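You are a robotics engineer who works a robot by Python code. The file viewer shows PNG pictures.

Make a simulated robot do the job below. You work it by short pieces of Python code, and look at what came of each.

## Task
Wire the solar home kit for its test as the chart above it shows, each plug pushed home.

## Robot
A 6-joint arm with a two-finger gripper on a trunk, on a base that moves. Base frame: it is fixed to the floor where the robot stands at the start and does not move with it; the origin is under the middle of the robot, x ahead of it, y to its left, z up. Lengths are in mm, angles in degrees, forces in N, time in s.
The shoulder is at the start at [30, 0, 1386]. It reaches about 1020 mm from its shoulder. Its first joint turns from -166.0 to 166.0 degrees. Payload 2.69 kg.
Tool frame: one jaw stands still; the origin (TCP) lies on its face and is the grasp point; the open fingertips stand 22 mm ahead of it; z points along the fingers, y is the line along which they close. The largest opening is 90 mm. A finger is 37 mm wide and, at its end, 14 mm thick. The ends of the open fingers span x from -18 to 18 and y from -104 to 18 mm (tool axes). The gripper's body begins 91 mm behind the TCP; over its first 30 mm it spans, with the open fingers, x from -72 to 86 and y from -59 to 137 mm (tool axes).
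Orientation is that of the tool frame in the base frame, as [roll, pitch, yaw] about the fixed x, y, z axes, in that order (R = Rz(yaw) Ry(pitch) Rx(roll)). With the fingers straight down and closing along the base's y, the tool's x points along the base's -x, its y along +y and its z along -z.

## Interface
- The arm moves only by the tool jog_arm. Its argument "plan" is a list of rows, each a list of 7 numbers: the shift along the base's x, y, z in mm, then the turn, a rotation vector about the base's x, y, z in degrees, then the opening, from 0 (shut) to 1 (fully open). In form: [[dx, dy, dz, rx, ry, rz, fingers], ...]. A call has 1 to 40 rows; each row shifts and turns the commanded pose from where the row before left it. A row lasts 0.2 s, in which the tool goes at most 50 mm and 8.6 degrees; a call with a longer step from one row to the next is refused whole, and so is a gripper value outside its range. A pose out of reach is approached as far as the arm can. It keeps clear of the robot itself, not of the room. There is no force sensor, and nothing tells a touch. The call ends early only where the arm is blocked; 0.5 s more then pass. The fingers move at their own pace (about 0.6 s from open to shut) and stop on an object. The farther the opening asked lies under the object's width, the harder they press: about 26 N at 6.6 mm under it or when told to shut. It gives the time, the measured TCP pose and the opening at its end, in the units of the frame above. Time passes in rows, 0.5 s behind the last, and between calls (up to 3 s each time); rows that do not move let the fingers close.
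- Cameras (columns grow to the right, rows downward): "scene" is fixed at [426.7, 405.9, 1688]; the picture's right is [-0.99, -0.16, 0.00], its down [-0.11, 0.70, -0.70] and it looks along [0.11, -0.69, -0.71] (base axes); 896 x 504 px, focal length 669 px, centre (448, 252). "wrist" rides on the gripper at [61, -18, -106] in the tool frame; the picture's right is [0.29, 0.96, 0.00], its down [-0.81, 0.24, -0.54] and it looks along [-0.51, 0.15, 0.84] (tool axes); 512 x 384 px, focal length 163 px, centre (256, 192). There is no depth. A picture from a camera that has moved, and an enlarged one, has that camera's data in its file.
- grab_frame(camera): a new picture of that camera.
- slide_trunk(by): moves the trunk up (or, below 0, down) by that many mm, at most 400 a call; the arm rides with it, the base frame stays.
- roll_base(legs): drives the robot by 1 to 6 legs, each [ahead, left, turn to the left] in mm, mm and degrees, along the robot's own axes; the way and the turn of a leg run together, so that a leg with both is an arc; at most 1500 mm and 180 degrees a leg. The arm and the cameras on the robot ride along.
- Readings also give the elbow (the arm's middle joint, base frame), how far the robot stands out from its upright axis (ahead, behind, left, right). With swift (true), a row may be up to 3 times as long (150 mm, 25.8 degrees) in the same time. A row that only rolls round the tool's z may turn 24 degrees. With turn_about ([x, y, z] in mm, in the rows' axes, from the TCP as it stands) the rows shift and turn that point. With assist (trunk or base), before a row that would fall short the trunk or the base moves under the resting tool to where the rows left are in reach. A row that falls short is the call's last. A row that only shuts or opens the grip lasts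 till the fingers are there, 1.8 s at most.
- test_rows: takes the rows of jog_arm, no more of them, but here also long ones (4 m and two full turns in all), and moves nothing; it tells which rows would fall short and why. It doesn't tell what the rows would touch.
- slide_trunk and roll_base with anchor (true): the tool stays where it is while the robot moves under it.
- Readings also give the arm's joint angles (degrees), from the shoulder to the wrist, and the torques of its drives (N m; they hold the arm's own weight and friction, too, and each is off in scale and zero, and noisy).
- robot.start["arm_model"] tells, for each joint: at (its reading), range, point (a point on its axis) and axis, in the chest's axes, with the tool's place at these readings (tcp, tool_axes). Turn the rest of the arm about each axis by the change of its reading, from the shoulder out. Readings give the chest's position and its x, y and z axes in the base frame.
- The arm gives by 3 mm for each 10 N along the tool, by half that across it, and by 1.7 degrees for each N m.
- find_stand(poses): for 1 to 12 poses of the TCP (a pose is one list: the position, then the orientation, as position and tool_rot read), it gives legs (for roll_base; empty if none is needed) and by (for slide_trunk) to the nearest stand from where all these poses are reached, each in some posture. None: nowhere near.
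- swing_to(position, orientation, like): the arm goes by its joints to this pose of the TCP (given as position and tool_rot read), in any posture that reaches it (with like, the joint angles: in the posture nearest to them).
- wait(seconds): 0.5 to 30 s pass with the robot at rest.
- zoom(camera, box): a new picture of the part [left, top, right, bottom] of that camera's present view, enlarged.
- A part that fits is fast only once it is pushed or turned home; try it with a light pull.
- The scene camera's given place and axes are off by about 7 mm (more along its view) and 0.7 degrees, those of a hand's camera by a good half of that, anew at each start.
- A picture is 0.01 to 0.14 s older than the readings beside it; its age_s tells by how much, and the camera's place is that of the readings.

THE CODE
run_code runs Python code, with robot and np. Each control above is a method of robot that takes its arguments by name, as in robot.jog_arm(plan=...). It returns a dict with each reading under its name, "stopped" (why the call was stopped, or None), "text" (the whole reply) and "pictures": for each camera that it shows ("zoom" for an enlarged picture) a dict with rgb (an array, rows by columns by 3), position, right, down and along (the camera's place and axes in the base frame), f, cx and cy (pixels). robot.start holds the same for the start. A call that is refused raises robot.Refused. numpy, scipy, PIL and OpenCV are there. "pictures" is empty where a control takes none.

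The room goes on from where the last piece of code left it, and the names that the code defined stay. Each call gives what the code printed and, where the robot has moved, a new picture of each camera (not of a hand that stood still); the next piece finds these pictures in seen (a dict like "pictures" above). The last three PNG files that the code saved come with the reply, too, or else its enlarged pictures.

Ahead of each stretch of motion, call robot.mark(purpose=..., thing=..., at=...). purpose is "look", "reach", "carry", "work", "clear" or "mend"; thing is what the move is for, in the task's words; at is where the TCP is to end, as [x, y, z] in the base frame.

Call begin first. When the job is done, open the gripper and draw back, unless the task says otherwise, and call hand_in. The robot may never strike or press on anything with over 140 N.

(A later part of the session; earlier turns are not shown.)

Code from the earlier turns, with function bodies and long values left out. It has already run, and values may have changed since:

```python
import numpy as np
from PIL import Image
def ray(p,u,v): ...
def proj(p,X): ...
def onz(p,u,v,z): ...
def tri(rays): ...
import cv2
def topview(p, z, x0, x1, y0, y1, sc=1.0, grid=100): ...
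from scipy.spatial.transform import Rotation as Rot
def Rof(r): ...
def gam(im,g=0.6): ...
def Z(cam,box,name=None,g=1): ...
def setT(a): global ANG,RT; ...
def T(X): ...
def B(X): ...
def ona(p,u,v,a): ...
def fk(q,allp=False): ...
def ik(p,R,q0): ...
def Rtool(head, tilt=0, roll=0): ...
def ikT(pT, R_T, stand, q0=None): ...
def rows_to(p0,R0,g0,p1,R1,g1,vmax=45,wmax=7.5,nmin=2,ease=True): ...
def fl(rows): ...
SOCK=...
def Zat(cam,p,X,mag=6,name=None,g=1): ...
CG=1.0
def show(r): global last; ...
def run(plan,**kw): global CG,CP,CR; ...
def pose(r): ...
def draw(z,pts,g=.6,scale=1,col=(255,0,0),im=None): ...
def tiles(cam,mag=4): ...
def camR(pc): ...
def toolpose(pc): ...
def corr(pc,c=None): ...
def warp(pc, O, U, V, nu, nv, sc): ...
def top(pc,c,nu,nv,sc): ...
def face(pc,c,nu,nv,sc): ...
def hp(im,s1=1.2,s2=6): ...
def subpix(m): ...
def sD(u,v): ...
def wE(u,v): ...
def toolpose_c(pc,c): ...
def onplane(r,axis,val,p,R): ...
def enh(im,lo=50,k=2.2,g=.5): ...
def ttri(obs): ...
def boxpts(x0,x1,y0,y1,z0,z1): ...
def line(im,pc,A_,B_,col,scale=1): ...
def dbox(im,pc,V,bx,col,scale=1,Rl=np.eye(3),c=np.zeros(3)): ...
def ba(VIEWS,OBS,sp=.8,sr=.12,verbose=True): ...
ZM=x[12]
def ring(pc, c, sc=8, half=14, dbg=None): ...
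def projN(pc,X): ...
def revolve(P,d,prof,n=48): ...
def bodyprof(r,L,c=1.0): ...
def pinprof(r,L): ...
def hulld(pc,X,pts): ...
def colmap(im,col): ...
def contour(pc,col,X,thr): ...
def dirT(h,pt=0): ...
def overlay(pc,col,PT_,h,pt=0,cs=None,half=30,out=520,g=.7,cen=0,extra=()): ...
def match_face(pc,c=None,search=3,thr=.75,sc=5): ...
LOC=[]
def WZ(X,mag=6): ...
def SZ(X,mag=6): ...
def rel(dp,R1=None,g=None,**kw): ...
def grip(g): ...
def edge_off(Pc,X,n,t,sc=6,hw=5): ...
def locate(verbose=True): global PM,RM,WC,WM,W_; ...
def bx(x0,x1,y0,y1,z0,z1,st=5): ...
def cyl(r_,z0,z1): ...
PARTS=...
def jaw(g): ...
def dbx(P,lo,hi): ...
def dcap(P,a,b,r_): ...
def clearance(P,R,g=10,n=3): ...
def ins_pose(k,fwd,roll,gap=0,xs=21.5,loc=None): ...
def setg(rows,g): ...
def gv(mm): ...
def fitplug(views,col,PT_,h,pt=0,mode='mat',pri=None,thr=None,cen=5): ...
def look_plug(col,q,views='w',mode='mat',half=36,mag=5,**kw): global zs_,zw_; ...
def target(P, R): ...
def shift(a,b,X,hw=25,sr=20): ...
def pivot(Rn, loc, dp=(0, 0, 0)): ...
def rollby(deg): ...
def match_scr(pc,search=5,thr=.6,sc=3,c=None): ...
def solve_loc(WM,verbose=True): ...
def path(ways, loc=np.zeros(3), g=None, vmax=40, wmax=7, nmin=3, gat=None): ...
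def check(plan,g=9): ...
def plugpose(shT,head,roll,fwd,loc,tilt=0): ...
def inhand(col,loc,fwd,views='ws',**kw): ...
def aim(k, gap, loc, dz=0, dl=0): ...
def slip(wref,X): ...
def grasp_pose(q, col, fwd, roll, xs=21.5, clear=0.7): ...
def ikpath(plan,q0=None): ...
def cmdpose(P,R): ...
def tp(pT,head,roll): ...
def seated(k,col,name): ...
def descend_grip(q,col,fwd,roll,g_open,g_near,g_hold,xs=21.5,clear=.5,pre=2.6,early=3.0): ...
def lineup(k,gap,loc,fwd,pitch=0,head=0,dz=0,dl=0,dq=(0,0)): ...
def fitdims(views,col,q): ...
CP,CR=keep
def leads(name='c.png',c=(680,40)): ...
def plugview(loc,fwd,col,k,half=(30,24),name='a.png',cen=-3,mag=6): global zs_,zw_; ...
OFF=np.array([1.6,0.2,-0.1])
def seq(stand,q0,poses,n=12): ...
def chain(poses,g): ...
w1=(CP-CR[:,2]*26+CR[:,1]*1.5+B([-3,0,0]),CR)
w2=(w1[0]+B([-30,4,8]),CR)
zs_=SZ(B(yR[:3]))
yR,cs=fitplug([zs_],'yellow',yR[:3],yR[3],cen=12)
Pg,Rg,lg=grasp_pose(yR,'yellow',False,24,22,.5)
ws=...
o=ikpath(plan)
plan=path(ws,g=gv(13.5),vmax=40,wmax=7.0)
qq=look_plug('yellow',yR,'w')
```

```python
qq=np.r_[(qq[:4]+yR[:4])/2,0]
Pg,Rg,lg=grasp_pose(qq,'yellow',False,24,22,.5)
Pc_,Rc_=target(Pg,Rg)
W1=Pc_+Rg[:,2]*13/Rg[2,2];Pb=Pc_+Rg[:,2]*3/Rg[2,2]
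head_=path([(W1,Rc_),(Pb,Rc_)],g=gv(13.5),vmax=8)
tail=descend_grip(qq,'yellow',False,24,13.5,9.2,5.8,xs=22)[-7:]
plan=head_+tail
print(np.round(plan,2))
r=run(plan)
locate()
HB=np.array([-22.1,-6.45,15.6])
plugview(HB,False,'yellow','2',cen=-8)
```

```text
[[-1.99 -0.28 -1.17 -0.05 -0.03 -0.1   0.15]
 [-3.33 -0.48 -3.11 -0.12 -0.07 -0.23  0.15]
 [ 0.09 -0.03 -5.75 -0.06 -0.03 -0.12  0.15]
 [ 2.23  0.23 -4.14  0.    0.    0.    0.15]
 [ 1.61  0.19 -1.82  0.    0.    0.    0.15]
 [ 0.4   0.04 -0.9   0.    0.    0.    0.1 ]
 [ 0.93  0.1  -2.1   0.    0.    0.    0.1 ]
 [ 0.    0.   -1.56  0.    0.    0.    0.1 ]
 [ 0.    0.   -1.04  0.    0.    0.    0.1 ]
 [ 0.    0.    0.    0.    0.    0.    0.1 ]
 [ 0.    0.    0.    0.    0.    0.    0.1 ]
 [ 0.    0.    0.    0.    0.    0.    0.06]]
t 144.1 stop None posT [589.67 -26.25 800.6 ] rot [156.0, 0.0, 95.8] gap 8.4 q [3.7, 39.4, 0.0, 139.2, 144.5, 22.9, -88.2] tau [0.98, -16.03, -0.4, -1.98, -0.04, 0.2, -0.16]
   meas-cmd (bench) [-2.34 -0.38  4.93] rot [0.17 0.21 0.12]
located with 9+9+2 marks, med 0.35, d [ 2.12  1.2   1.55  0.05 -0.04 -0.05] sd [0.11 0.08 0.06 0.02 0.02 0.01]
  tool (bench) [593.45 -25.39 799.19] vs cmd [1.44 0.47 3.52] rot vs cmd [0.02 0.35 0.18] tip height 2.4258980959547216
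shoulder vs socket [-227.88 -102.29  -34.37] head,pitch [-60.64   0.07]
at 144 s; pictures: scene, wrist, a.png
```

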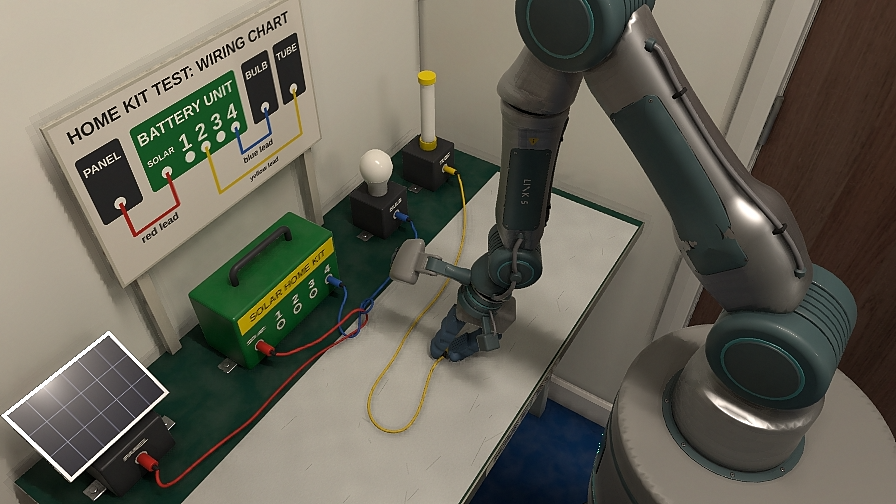

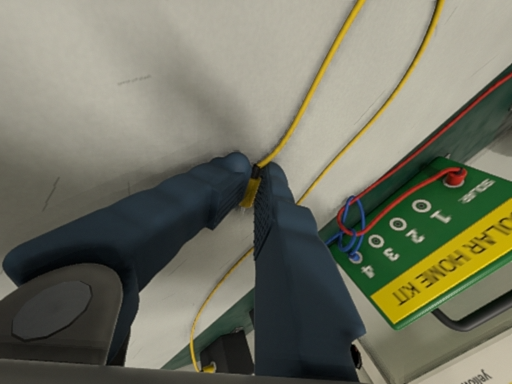

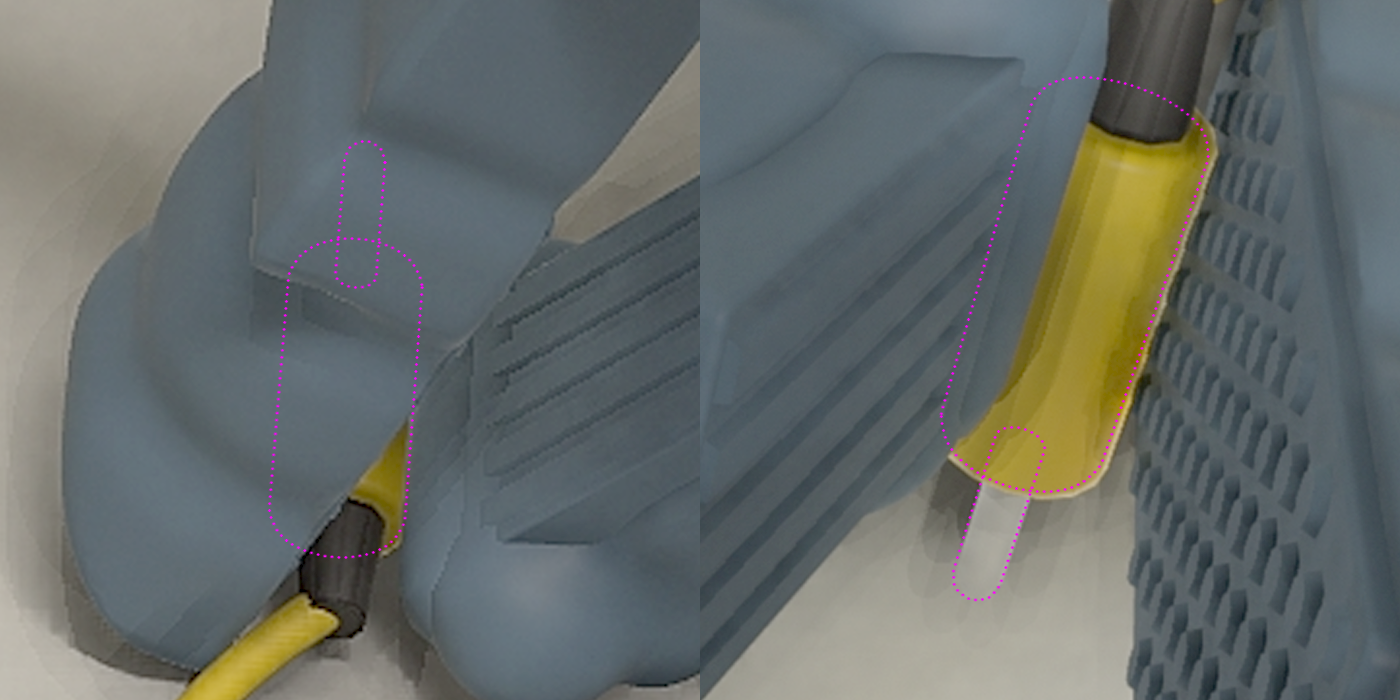

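```python
Pt,Rt=plugpose(SOCK['2']-[28,0,0],0,9,False,HB)
robot.mark(purpose='carry',thing='yellow plug to socket 2 of the battery unit',at=[float(x) for x in Pt])
r=run(rel([0,0,14],nmin=5))
locate()
plugview(HB,False,'yellow','2',cen=-8)
for ro in (4,6,9,12,15):
    P,R=plugpose(SOCK['2']+[0,0,0],0,ro,False,HB)
    print(ro,[x for x in clearance(P,R,13,60) if x[1] not in('fixed','jaw')][:3])
# heights of the red/blue twist in front of socket 2, from both cameras
Xk=B([750,20,ZM+15])
zs2=SZ(Xk);zw2=WZ(Xk,4)
Image.fromarray(np.hstack([cv2.resize(gam(v['rgb'],.7),(800,int(800*v['rgb'].shape[0]/v['rgb'].shape[1])))[:450] for v in (zs2,zw2)])).save('b.png')
```

```text
t 145.8 stop None posT [591.66 -26.8  811.9 ] rot [156.1, 0.1, 95.7] gap 8.4 q [3.7, 37.4, 0.0, 139.6, 142.4, 21.6, -85.9] tau [1.53, -19.16, -0.61, -3.01, -0.05, 0.58, -0.13]
   meas-cmd (bench) [-0.36 -0.93  2.23] rot [0.03 0.25 0.02]
located with 8+9+4 marks, med 0.31, d [ 0.77  1.75  1.4   0.02 -0.06 -0.05] sd [0.16 0.1  0.07 0.02 0.03 0.01]
  tool (bench) [594.27 -25.55 809.81] vs cmd [2.25 0.32 0.14] rot vs cmd [-0.11  0.38  0.14] tip height 13.039163788168707
shoulder vs socket [-227.09 -102.48  -23.71] head,pitch [-60.68   0.16]
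4 [(5.3, 'pod', 'battery'), (9.7, 'housing', 'battery'), (10.3, 'block', 'battery')]
6 [(7.7, 'housing', 'battery'), (8.5, 'pod', 'battery'), (9.5, 'block', 'battery')]
9 [(4.7, 'housing', 'battery'), (8.2, 'block', 'battery'), (13.2, 'pod', 'battery')]
12 [(3.1, 'housing', 'battery'), (6.7, 'block', 'battery'), (11.4, 'pod', 'handle')]
15 [(3.1, 'housing', 'battery'), (4.8, 'block', 'battery'), (12.1, 'pod', 'handle')]
at 146 s; pictures: scene, wrist, a.png, b.png
```

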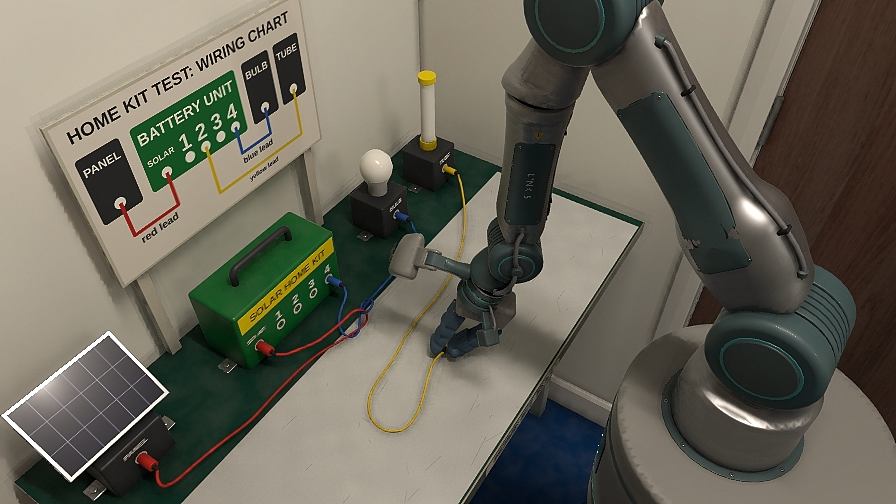

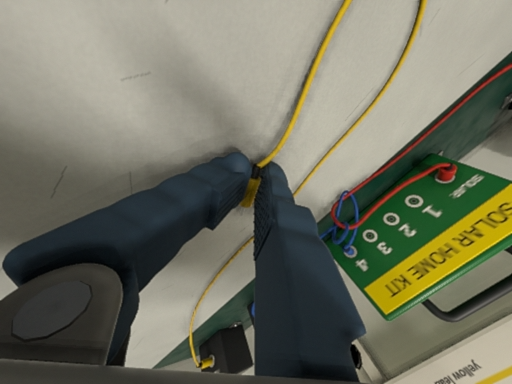

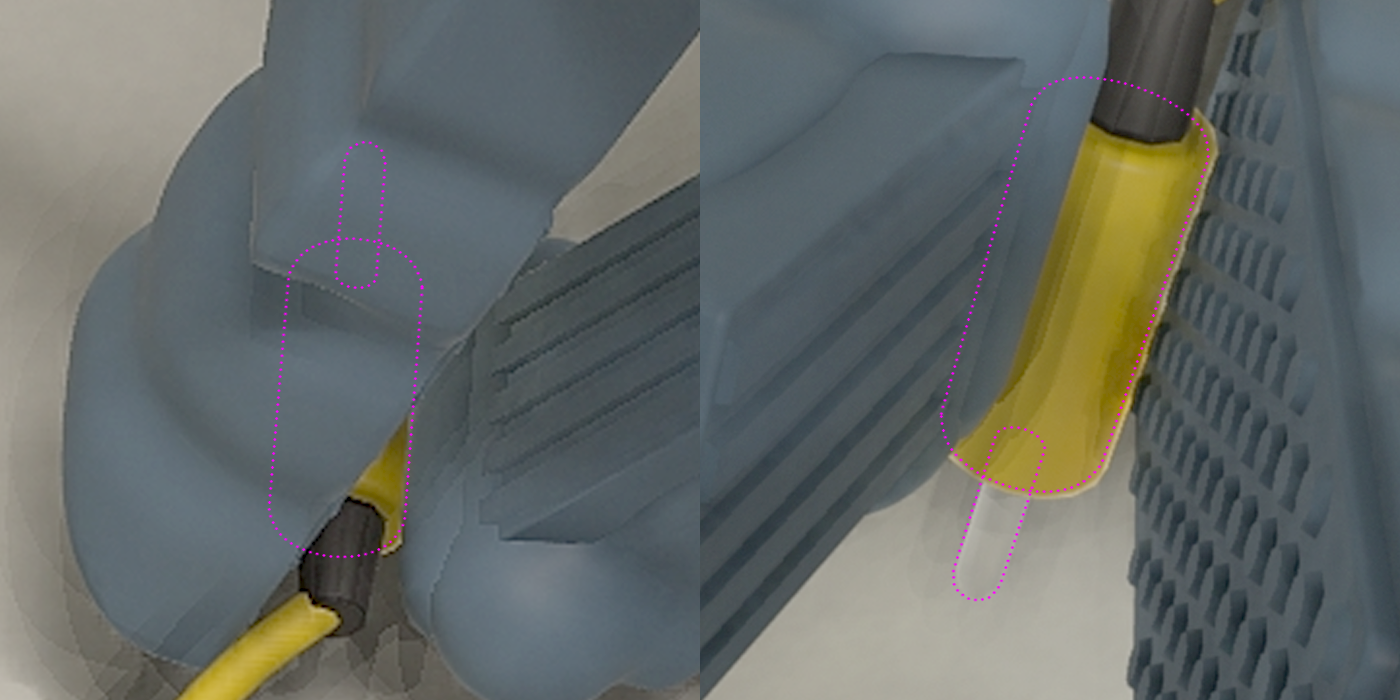

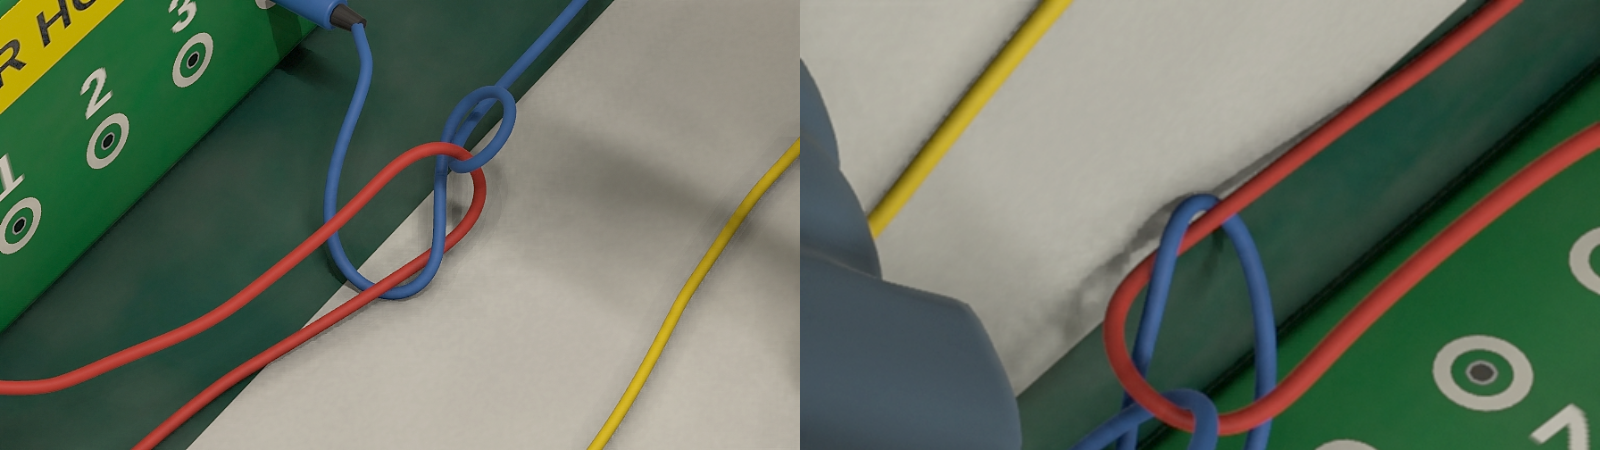

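```python
Xk=B([755,45,ZM+20])
zs2=SZ(Xk);zw2=WZ(Xk,3)
def pj(v,X):
    d=X-np.array(v['position']);z=d@np.array(v['along'])
    return np.stack([v['cx']+v['f']*(d@np.array(v['right']))/z,v['cy']+v['f']*(d@np.array(v['down']))/z],-1)
from scipy import ndimage as ndi
def cmask(v,col):
    im=v['rgb'].astype(float);r_,g_,b_=im[...,0],im[...,1],im[...,2]
    m=(r_>1.7*g_)&(r_>1.7*b_)&(r_>40) if col=='red' else (b_>1.4*r_)&(b_>1.25*g_)&(b_>45)
    return ndi.distance_transform_edt(ndi.binary_opening(m,iterations=2))
A_,L_,Z_=np.meshgrid(np.arange(700,815,1.),np.arange(-30,130,1.),np.arange(ZM-2,ZM+70,1.),indexing='ij')
G=np.stack([A_,L_,Z_],-1).reshape(-1,3);GB=G@RT.T
def samp(D,v):
    u=pj(v,GB);return ndi.map_coordinates(D,[u[:,1],u[:,0]],order=0,cval=0)*np.linalg.norm(GB-np.array(v['position']),axis=1)/v['f']
res={}
for col in('red','blue'):
    s=np.minimum(samp(cmask(zs2,col),zs2),samp(cmask(zw2,col),zw2));res[col]=G[s>1.0]
im=np.full((720,1400,3),255,np.uint8)
for col,c in(('red',(220,0,0)),('blue',(0,0,220))):
    for a,l,z in res[col]:
        cv2.circle(im,(int((130-l)*4),int((830-a)*4)),1,c,-1)
        cv2.circle(im,(700+int((130-l)*4),int(330-(z-ZM)*4)),1,c,-1)
        cv2.circle(im,(700+int((a-700)*4),int(700-(z-ZM)*4)),1,c,-1)
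s2=SOCK['2']
cv2.circle(im,(int((130-s2[1])*4),0),23,(0,160,0),2);cv2.circle(im,(700+int((130-s2[1])*4),int(330-40*4)),23,(0,160,0),2);cv2.circle(im,(700+int((s2[0]-700)*4),700-160),23,(0,160,0),2)
cv2.line(im,(700,330),(1400,330),(0,0,0));cv2.line(im,(700,700),(1400,700),(0,0,0))
Image.fromarray(im).save('a.png')
for col in res:
    X=res[col]
    for l0 in range(0,110,10):
        m=(X[:,1]>=l0)&(X[:,1]<l0+10)
        if m.any():
            k=X[m][X[m][:,2].argmax()];print(col,l0,k[0],round(k[2]-ZM,1))
```

```text
red 0 724.0 47.0
red 10 715.0 51.0
red 20 712.0 51.0
red 30 712.0 51.0
red 40 716.0 49.0
red 50 717.0 49.0
red 60 719.0 49.0
red 70 723.0 48.0
red 80 713.0 69.0
red 90 713.0 69.0
red 100 720.0 65.0
blue 0 722.0 55.0
blue 10 734.0 42.0
blue 20 731.0 38.0
blue 30 726.0 26.0
at 146 s; pictures: a.png
```

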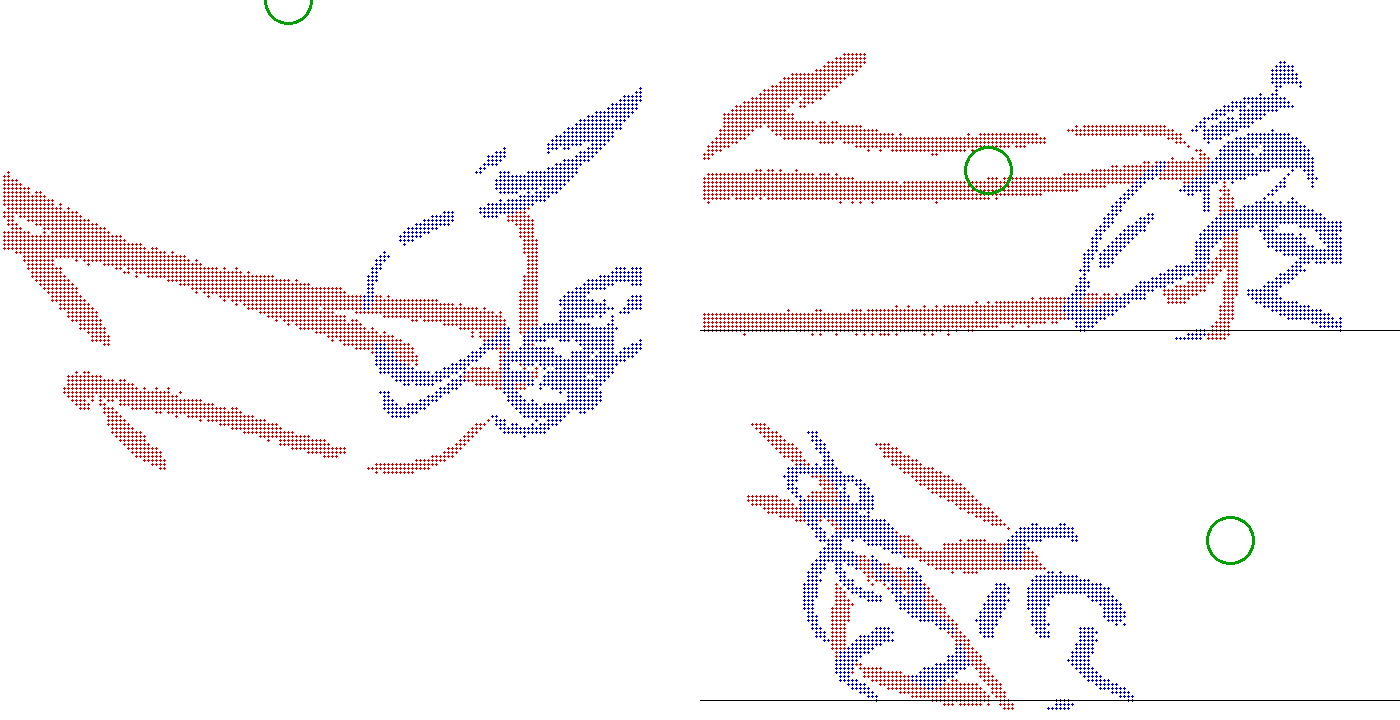

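```python
for i,L_ in enumerate(LOC):
    c=[x for x in clearance(L_['P'],L_['R'],9,60) if x[1] not in('fixed','jaw')][:3]
    if c[0][0]<14:
        print(i,T(L_['P']),'roll',round(np.degrees(np.arcsin(L_['R'][2,1])),1),c,L_['last']['joint torques'])
for ro in (6,7,8,9,10):
    P,R=plugpose(SOCK['2']+[0,0,0],0,ro,False,HB)
    print(ro,[x for x in clearance(P,R,13,60) if x[1] not in('fixed','jaw')][:4])
for k in ('housing','block','pod'):
    print(k,PARTS[k].min(0).round(),PARTS[k].max(0).round())
```

```text
4 [ 743.44 -286.18  813.3 ] roll 21.1 [(11.5, 'housing', 'bulb'), (17.7, 'housing', 'bulbbox'), (26.5, 'bulge', 'bulb')] [0.71, -30.92, -0.37, -8.8, -0.33, 0.32, -0.04]
5 [ 739.43 -286.35  799.45] roll 21.0 [(7.6, 'housing', 'bulbbox'), (17.2, 'housing', 'bulb'), (22.0, 'cam', 'tubebox')] [2.61, -24.57, -0.31, -4.75, -0.27, -0.17, -0.12]
9 [ 738.71 -287.97  799.33] roll 24.0 [(3.9, 'housing', 'bulbbox'), (16.8, 'bulge', 'bulb'), (17.5, 'cam', 'tubebox')] [0.96, -28.53, -0.31, -8.64, -0.14, -1.04, -0.11]
10 [ 738.81 -287.98  803.59] roll 23.8 [(5.7, 'housing', 'bulbbox'), (15.8, 'housing', 'bulb'), (18.7, 'bulge', 'bulb')] [0.94, -30.92, -0.41, -9.09, -0.22, 0.57, -0.06]
21 [782.76 -16.76 833.43] roll 8.9 [(8.4, 'block', 'battery'), (20.2, 'pod', 'battery'), (27.4, 'pod', 'handle')] [0.62, -27.21, -0.61, -8.46, 0.16, -0.18, -0.09]
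22 [795.48 -19.66 833.02] roll 8.8 [(8.4, 'block', 'battery'), (13.3, 'pod', 'battery'), (18.5, 'pod', 'handle')] [1.77, -28.95, -0.42, -8.95, 0.02, -0.12, -0.18]
23 [797.21 -18.85 833.49] roll 8.8 [(8.9, 'block', 'battery'), (13.5, 'pod', 'battery'), (17.3, 'pod', 'handle')] [1.35, -27.75, -0.23, -8.84, 0.12, -0.07, -0.08]
24 [811.52 -18.16 832.49] roll 8.8 [(4.9, 'pod', 'handle'), (7.6, 'block', 'battery'), (9.4, 'housing', 'battery')] [1.6, -30.91, -0.36, -13.59, 0.19, -2.52, -0.11]
25 [811.44 -18.14 832.3 ] roll 8.8 [(5.8, 'pod', 'handle'), (7.6, 'block', 'battery'), (9.5, 'housing', 'battery')] [1.76, -28.98, -0.29, -7.92, 0.08, 0.38, -0.05]
31 [810.95 370.72 830.68] roll 0.2 [(11.1, 'cam', 'panel'), (51.6, 'cam', 'chart'), (52.4, 'housing', 'panel')] [7.29, -36.11, -0.58, -15.53, -1.77, -4.61, -0.13]
32 [810.84 370.74 830.42] roll -0.1 [(11.7, 'cam', 'panel'), (52.5, 'cam', 'chart'), (52.5, 'housing', 'panel')] [2.67, -33.9, -0.28, -11.64, -0.58, -0.58, -0.03]
33 [810.62 370.38 830.08] roll -0.1 [(12.2, 'cam', 'panel'), (52.8, 'housing', 'panel'), (53.4, 'cam', 'chart')] [-0.42, -32.95, -0.85, -8.95, 0.28, 1.39, -0.04]
38 [810.7  142.15 831.5 ] roll 8.1 [(8.6, 'housing', 'battery'), (14.8, 'cam', 'battery'), (22.4, 'cam', 'legs')] [3.4, -31.16, -0.34, -13.66, -1.19, -2.74, -0.01]
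39 [810.49 141.99 831.07] roll 7.9 [(8.7, 'housing', 'battery'), (15.1, 'cam', 'battery'), (22.0, 'cam', 'legs')] [1.09, -28.77, -0.3, -6.48, -0.08, 1.51, -0.06]
6 [(7.7, 'housing', 'battery'), (8.5, 'pod', 'battery'), (9.5, 'block', 'battery'), (16.1, 'block', 'handle')]
7 [(6.6, 'housing', 'battery'), (9.1, 'block', 'battery'), (10.1, 'pod', 'battery'), (15.6, 'pod', 'handle')]
8 [(5.6, 'housing', 'battery'), (8.7, 'block', 'battery'), (11.7, 'pod', 'battery'), (14.3, 'pod', 'handle')]
9 [(4.7, 'housing', 'battery'), (8.2, 'block', 'battery'), (13.2, 'pod', 'battery'), (13.2, 'pod', 'handle')]
10 [(3.8, 'housing', 'battery'), (7.7, 'block', 'battery'), (12.4, 'pod', 'handle'), (12.4, 'pod', 'legs')]
housing [ -19.  -61. -130.] [ 19.  25. -89.]
block [ -48.  -18. -125.] [-19.  16. -87.]
pod [ -78.   95. -170.] [ 18. 137. -74.]
at 146 s; pictures: none, as the robot has not moved
```

```python
HB=np.array([-22.2,-6.2,15.5])
RO=7.5
ws=[cmdpose(*plugpose(p_,h_,ro_,False,HB)) for p_,h_,ro_ in [([622,-32,822],-46,24),([690,22,850],-10,18),([770,55,848],0,9),([805,57.8,835],0,RO),(SOCK['2']+[-20,0,.5],0,RO)]]
plan=path(ws,HB,vmax=30,wmax=5.5)
check(plan);o=ikpath(plan);print(o.round())
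P,R=CP.copy(),CR.copy()
for row in plan:
    P=P+np.array(row[:3]);R=Rot.from_rotvec(row[3:6],degrees=True).as_matrix()@R
    print(T(P+R@HB)+OFF,end=' ')
```

```text
17 rows; clearance [143.7, 144.2, 145.4, 146.3, 145.8, 145.9, 145.9, 145.0, 142.6, 137.4, 123.9, 98.6, 69.7, 46.7, 27.3, 15.4, 9.4] (9.4, 'block', 'battery')
every row is in reach
min [ -8.  33.  86.  11.  19. -85.   0.] max [  5.  52. 139. 140.  42.  -1.   0.] step [ 2.  4.  7. 14.  4.  9.  0.] end [-8. 52. 86. 11. 42. -2.  0.]
[[  4.  38. 139. 140.  21. -85.   0.]
 [  4.  37. 138. 133.  20. -81.   0.]
 [  5.  35. 137. 120.  19. -74.   0.]
 [  5.  34. 135. 106.  19. -65.   0.]
 [  5.  34. 133.  93.  19. -56.   0.]
 [  4.  33. 131.  80.  19. -47.   0.]
 [  3.  33. 128.  68.  21. -39.   0.]
 [  2.  34. 126.  58.  23. -33.   0.]
 [  1.  34. 122.  49.  25. -28.   0.]
 [ -0.  36. 119.  42.  28. -25.   0.]
 [ -1.  37. 114.  35.  31. -21.   0.]
 [ -4.  40. 108.  26.  33. -14.   0.]
 [ -6.  43. 101.  19.  37.  -8.   0.]
 [ -8.  46.  94.  13.  40.  -3.   0.]
 [ -8.  50.  88.  11.  42.  -1.   0.]
 [ -8.  51.  86.  11.  42.  -2.   0.]
 [ -8.  52.  86.  11.  42.  -2.   0.]]
[606.27 -43.9  795.92] [609.38 -41.58 802.97] [614.87 -37.44 813.26] [621.84 -32.12 821.86] [629.18 -25.7  828.19] [636.61 -18.08 834.17] [644.69  -9.66 839.57] [654.    -0.84 844.1 ] [665.1    7.98 847.51] [678.56  16.41 849.54] [695.38  24.33 849.98] [721.51  35.38 849.64] [752.14  47.96 848.81] [780.96  57.39 846.15] [805.1   57.8  834.89] [811.4   57.92 823.25] [812.52  57.81 817.21]
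at 146 s; pictures: scene, wrist
```

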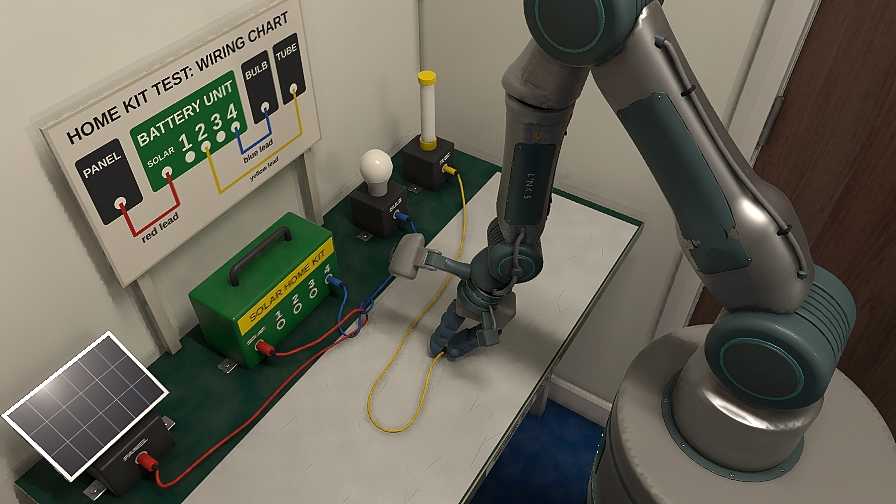

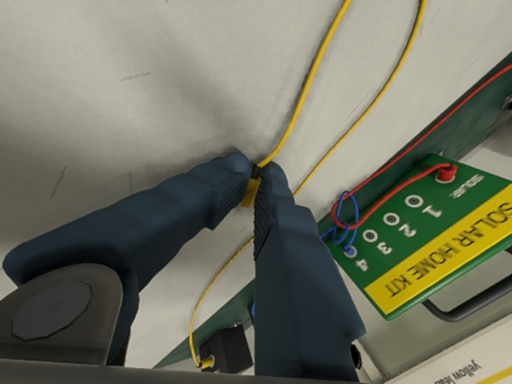

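```python
def sub(row,fs): return [[*(np.array(row[:6])*f),row[6]] for f in fs]
plan2=plan[:-3]+sub(plan[-3],[.62,.38])+sub(plan[-2],[.57,.43])+sub(plan[-1],[.65,.35])
r=run(plan2)
locate()
plugview(HB,False,'yellow','2',half=(30,24),cen=3)
```

```text
t 150.7 stop None posT [787.    60.87 834.4 ] rot [172.6, 0.1, 156.4] gap 8.4 q [-8.0, 51.2, 0.0, 87.1, 11.2, 40.9, -1.3] tau [1.65, -28.24, -0.24, -8.86, 0.11, -0.24, -0.1]
   meas-cmd (bench) [-1.72 -0.87  0.91] rot [-0.1 -0.1 -0.1]
located with 1+4+16 marks, med 0.22, d [ 0.47  2.35  1.92  0.11  0.11 -0.01] sd [0.19 0.31 0.21 0.1  0.06 0.03]
  tool (bench) [791.1   63.28 833.04] vs cmd [ 2.37  1.55 -0.45] rot vs cmd [-0.28 -0.1   0.05] tip height 34.57714389142029
shoulder vs socket [-19.19   1.29   0.21] head,pitch [0.05 0.1 ]
at 151 s; pictures: scene, wrist, a.png
```

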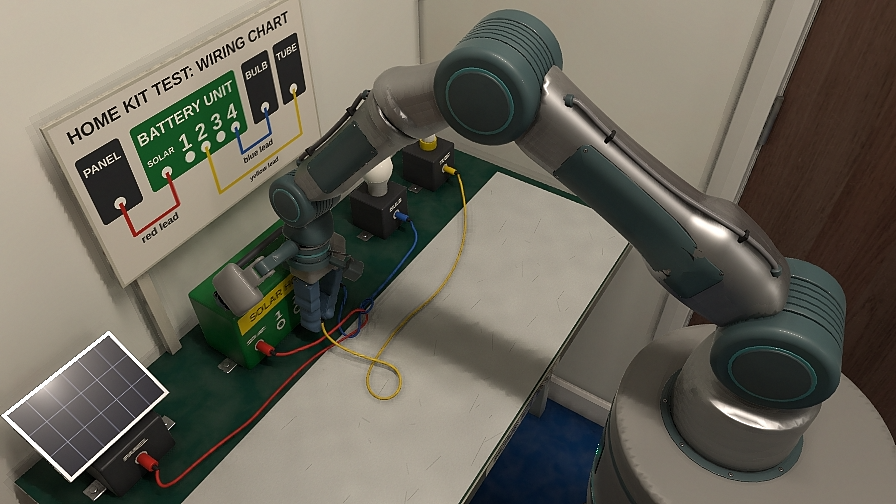

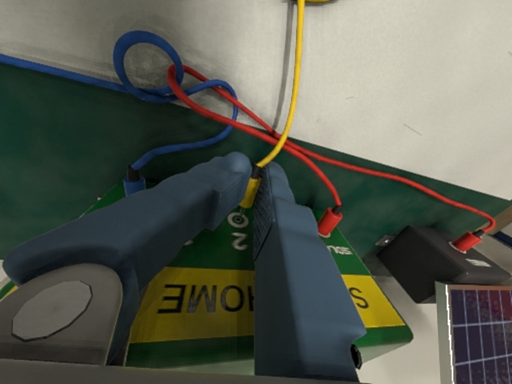

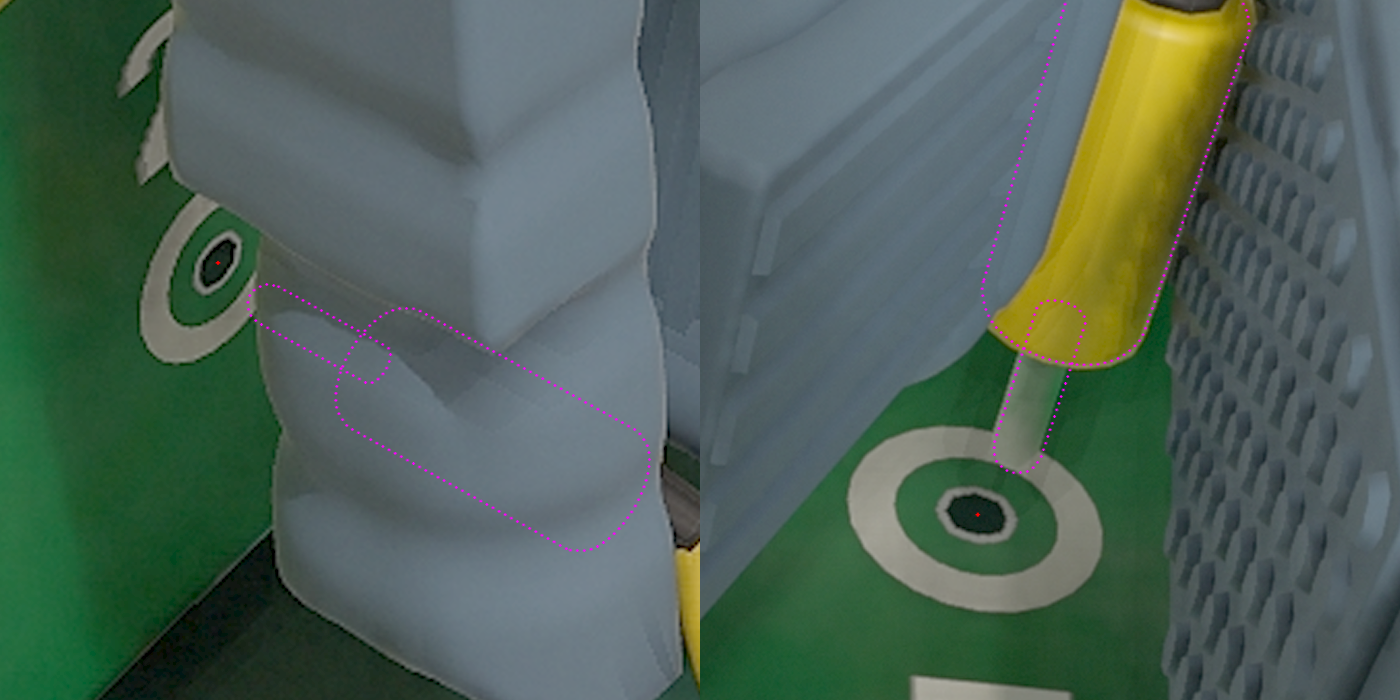

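```python
Pt,Rt=plugpose(SOCK['2'],0,RO,False,HB)
robot.mark(purpose='work',thing='push the yellow plug home in socket 2',at=[float(x) for x in Pt])
P1,R1=lineup('2',14.9,HB,False,dl=-.35)
print(T(P1-CP))
r=run(rows_to(CP,CR,CG,P1,R1,CG,nmin=3))
locate()
plugview(HB,False,'yellow','2',half=(30,20),cen=6)
```

```text
[ 4.33 -1.62 -0.17]
t 151.8 stop None posT [791.47  59.86 833.3 ] rot [172.6, 0.1, 156.4] gap 8.4 q [-7.7, 51.6, 0.0, 86.1, 11.1, 41.5, -1.4] tau [1.5, -28.14, -0.22, -8.48, 0.19, -0.3, -0.12]
   meas-cmd (bench) [-1.58 -0.25 -0.02] rot [-0.1  -0.2  -0.05]
located with 1+4+16 marks, med 0.22, d [-0.14  2.59  1.77  0.14 -0.03  0.06] sd [0.18 0.3  0.22 0.1  0.06 0.03]
  tool (bench) [795.52  61.23 833.45] vs cmd [2.47 1.12 0.13] rot vs cmd [-0.27 -0.13  0.12] tip height 34.99204929381119
shoulder vs socket [-14.79  -0.75   0.59] head,pitch [0.07 0.03]
at 152 s; pictures: scene, wrist, a.png
```

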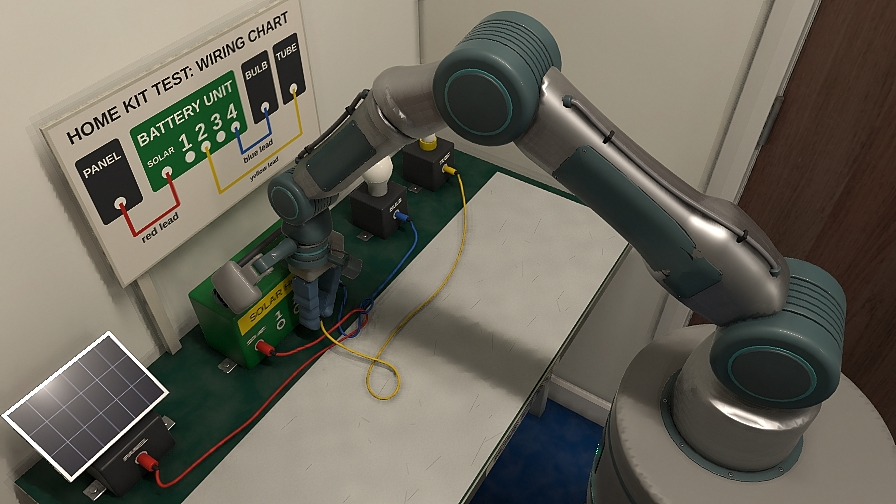

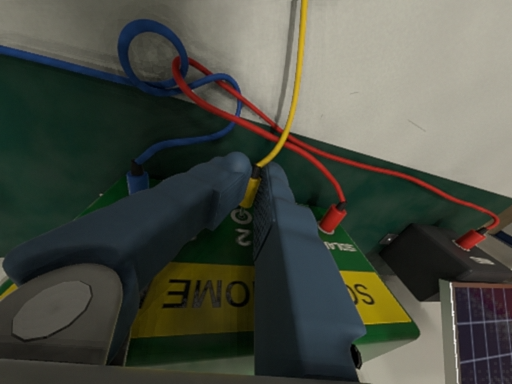

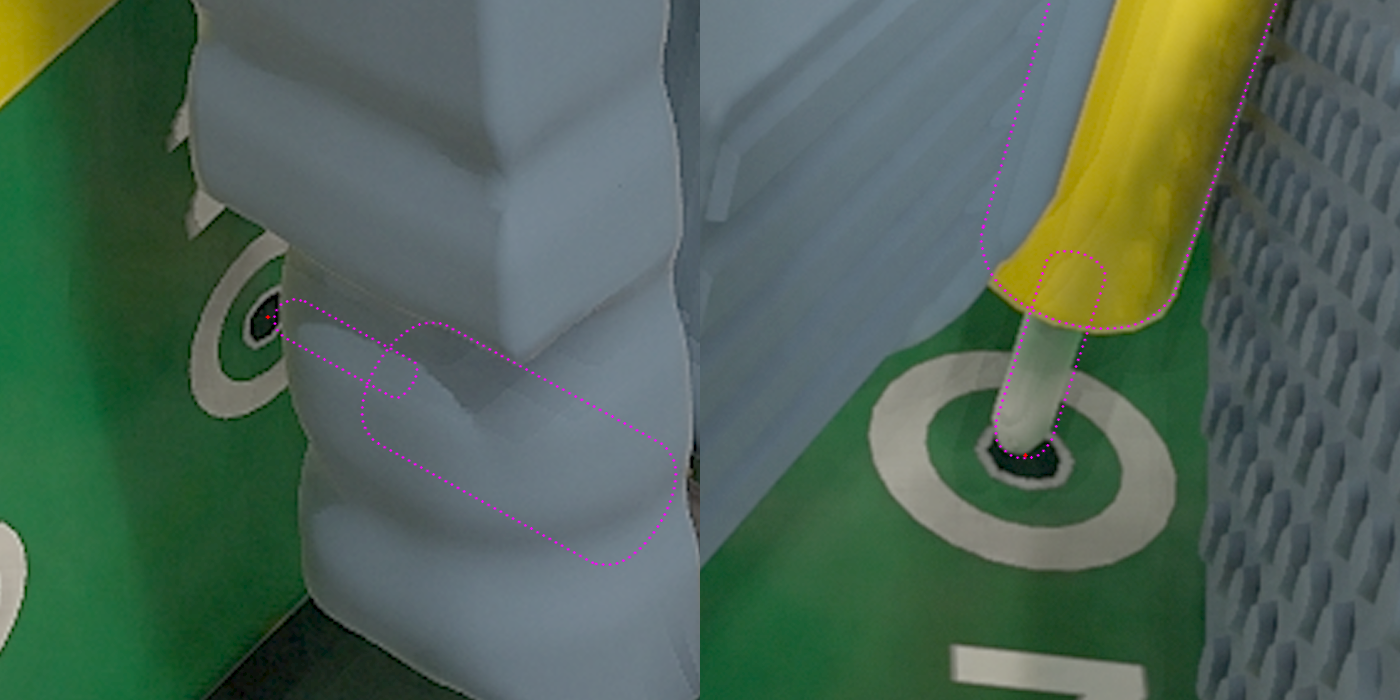

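```python
plan=[[*B([.5,.75,-.5]),0,0,0,CG],[*B([1.5,0,0]),0,0,0,CG],[*B([2.7,0,0]),0,0,0,CG],[*B([1.8,0,0]),0,0,0,CG]]
r=run(plan)
locate()
plugview(HB,False,'yellow','2',half=(30,20),cen=3)
```

```text
t 153.3 stop None posT [799.13  60.57 833.1 ] rot [172.6, -0.1, 156.5] gap 8.4 q [-7.8, 52.6, 0.0, 84.3, 10.9, 42.7, -1.1] tau [1.2, -29.8, -0.07, -10.37, 0.09, -0.94, -0.11]
   meas-cmd (bench) [-0.43 -0.29  0.28] rot [-0.1  -0.    0.05]
located with 1+3+14 marks, med 0.11, d [0.37 1.86 1.81 0.11 0.03 0.02] sd [0.17 0.28 0.22 0.09 0.06 0.03]
  tool (bench) [801.52  62.43 832.17] vs cmd [ 1.97  1.56 -0.65] rot vs cmd [-0.25  0.05  0.14] tip height 33.7097648341113
shoulder vs socket [-8.84  0.46 -0.76] head,pitch [ 0.09 -0.15]
at 153 s; pictures: scene, wrist, a.png
```

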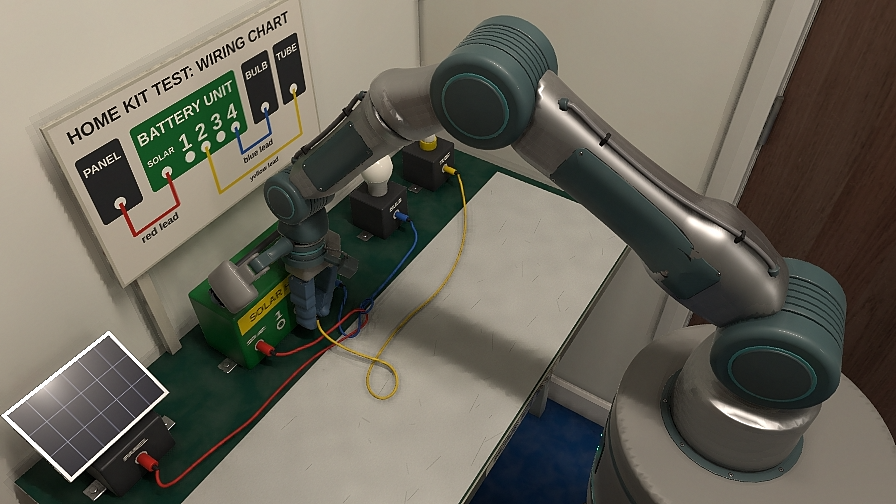

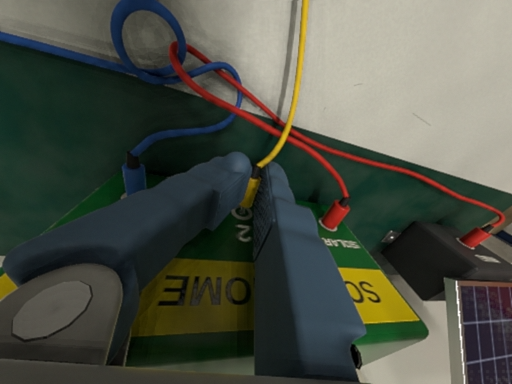

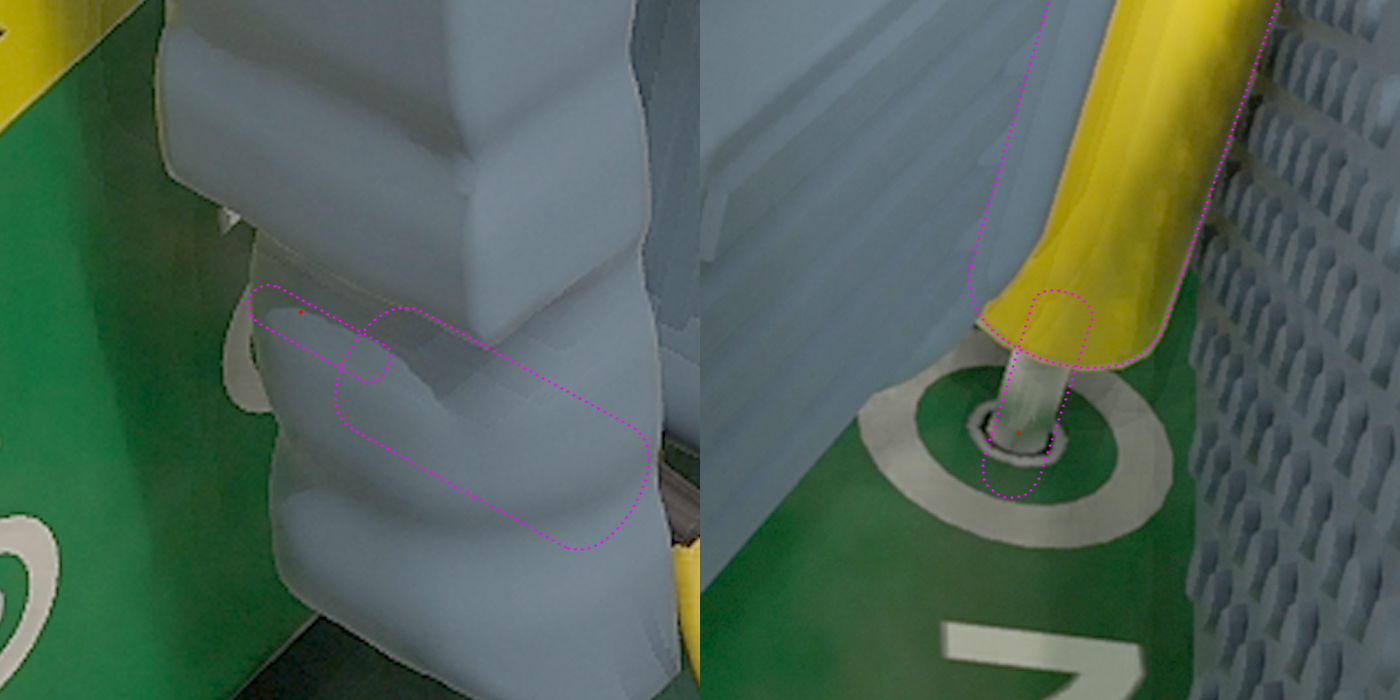

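```python
r=run(rel(B([8.3+4.6,-.15,0.4]),nmin=7))
locate()
plugview(HB,False,'yellow','2',half=(30,20),cen=-5)
```

```text
t 155.0 stop None posT [809.24  60.39 833.9 ] rot [172.5, -0.5, 156.4] gap 8.4 q [-7.6, 54.0, 0.0, 81.1, 10.5, 44.8, -0.7] tau [3.2, -30.86, -0.08, -13.97, -0.04, -2.57, -0.16]
   meas-cmd (bench) [-3.21 -0.32  0.68] rot [ 0.    0.4  -0.05]
located with 1+3+13 marks, med 0.13, d [0.72 2.78 2.39 0.09 0.02 0.03] sd [0.18 0.26 0.23 0.09 0.06 0.03]
  tool (bench) [811.85  62.37 832.43] vs cmd [-0.6   1.66 -0.79] rot vs cmd [-0.28  0.5   0.17] tip height 33.97205995553179
shoulder vs socket [ 1.36  0.4  -0.67] head,pitch [ 0.11 -0.61]
at 155 s; pictures: scene, wrist, a.png
```

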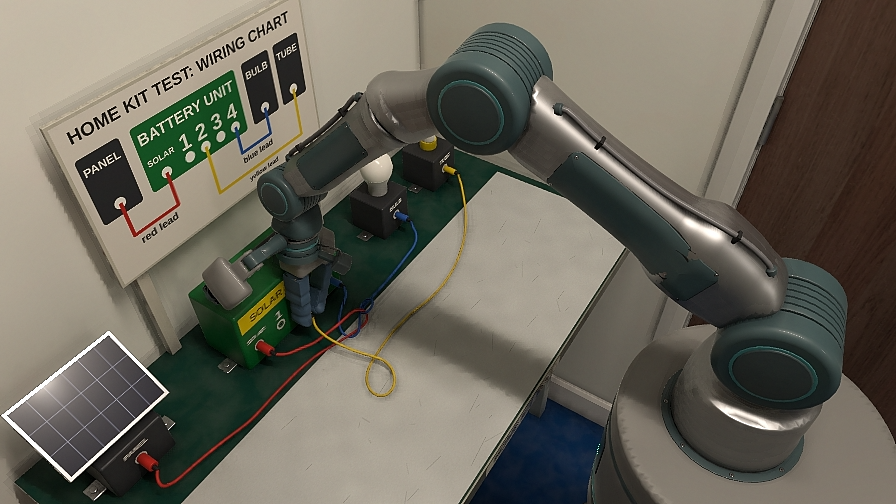

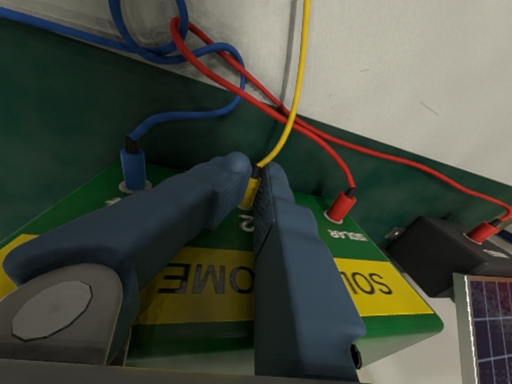

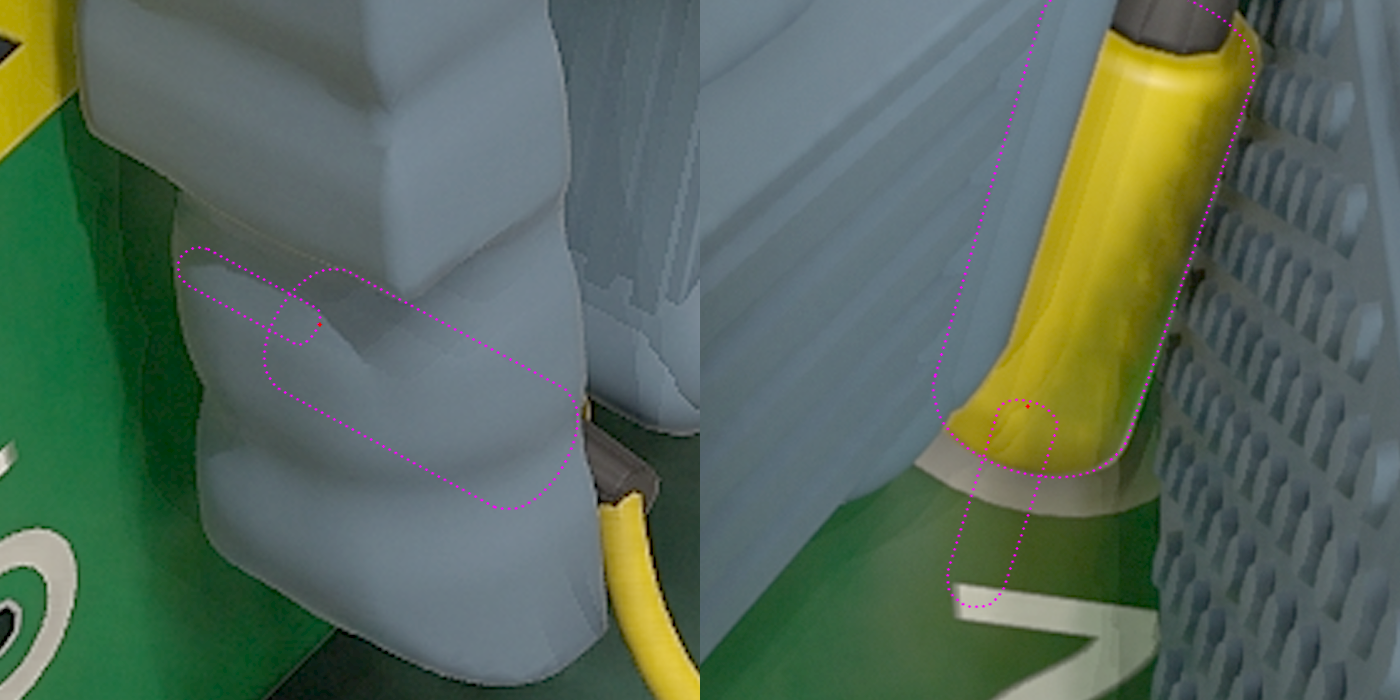

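```python
X_=B(SOCK['2']-[8,0,0])
zb=WZ(X_)
r=run(rel(B([-5.2,0,0.1]),nmin=4))
locate()
za=WZ(X_)
Image.fromarray(np.hstack([overlay(v,'yellow',SOCK['2'],0,0,half=22,out=700,cen=-8,g=.55) for v in (zb,za)])).save('a.png')
print('shoulder',T(PM+RM@HB)-SOCK['2'])
```

```text
t 155.9 stop None posT [809.19  60.26 833.7 ] rot [172.6, -0.1, 156.6] gap 8.4 q [-7.6, 53.6, 0.0, 81.9, 10.7, 44.0, -1.0] tau [2.72, -30.0, -0.72, -8.43, -0.06, -0.05, -0.07]
   meas-cmd (bench) [ 1.93 -0.45  0.38] rot [-0.1  -0.    0.15]
located with 1+3+13 marks, med 0.16, d [0.56 1.55 2.45 0.2  0.03 0.09] sd [0.2  0.29 0.25 0.1  0.06 0.03]
  tool (bench) [811.73  62.32 832.31] vs cmd [ 4.48  1.61 -1.01] rot vs cmd [-0.27  0.13  0.18] tip height 33.84781602853002
shoulder [ 1.35  0.36 -0.65]
at 156 s; pictures: scene, wrist, a.png
```

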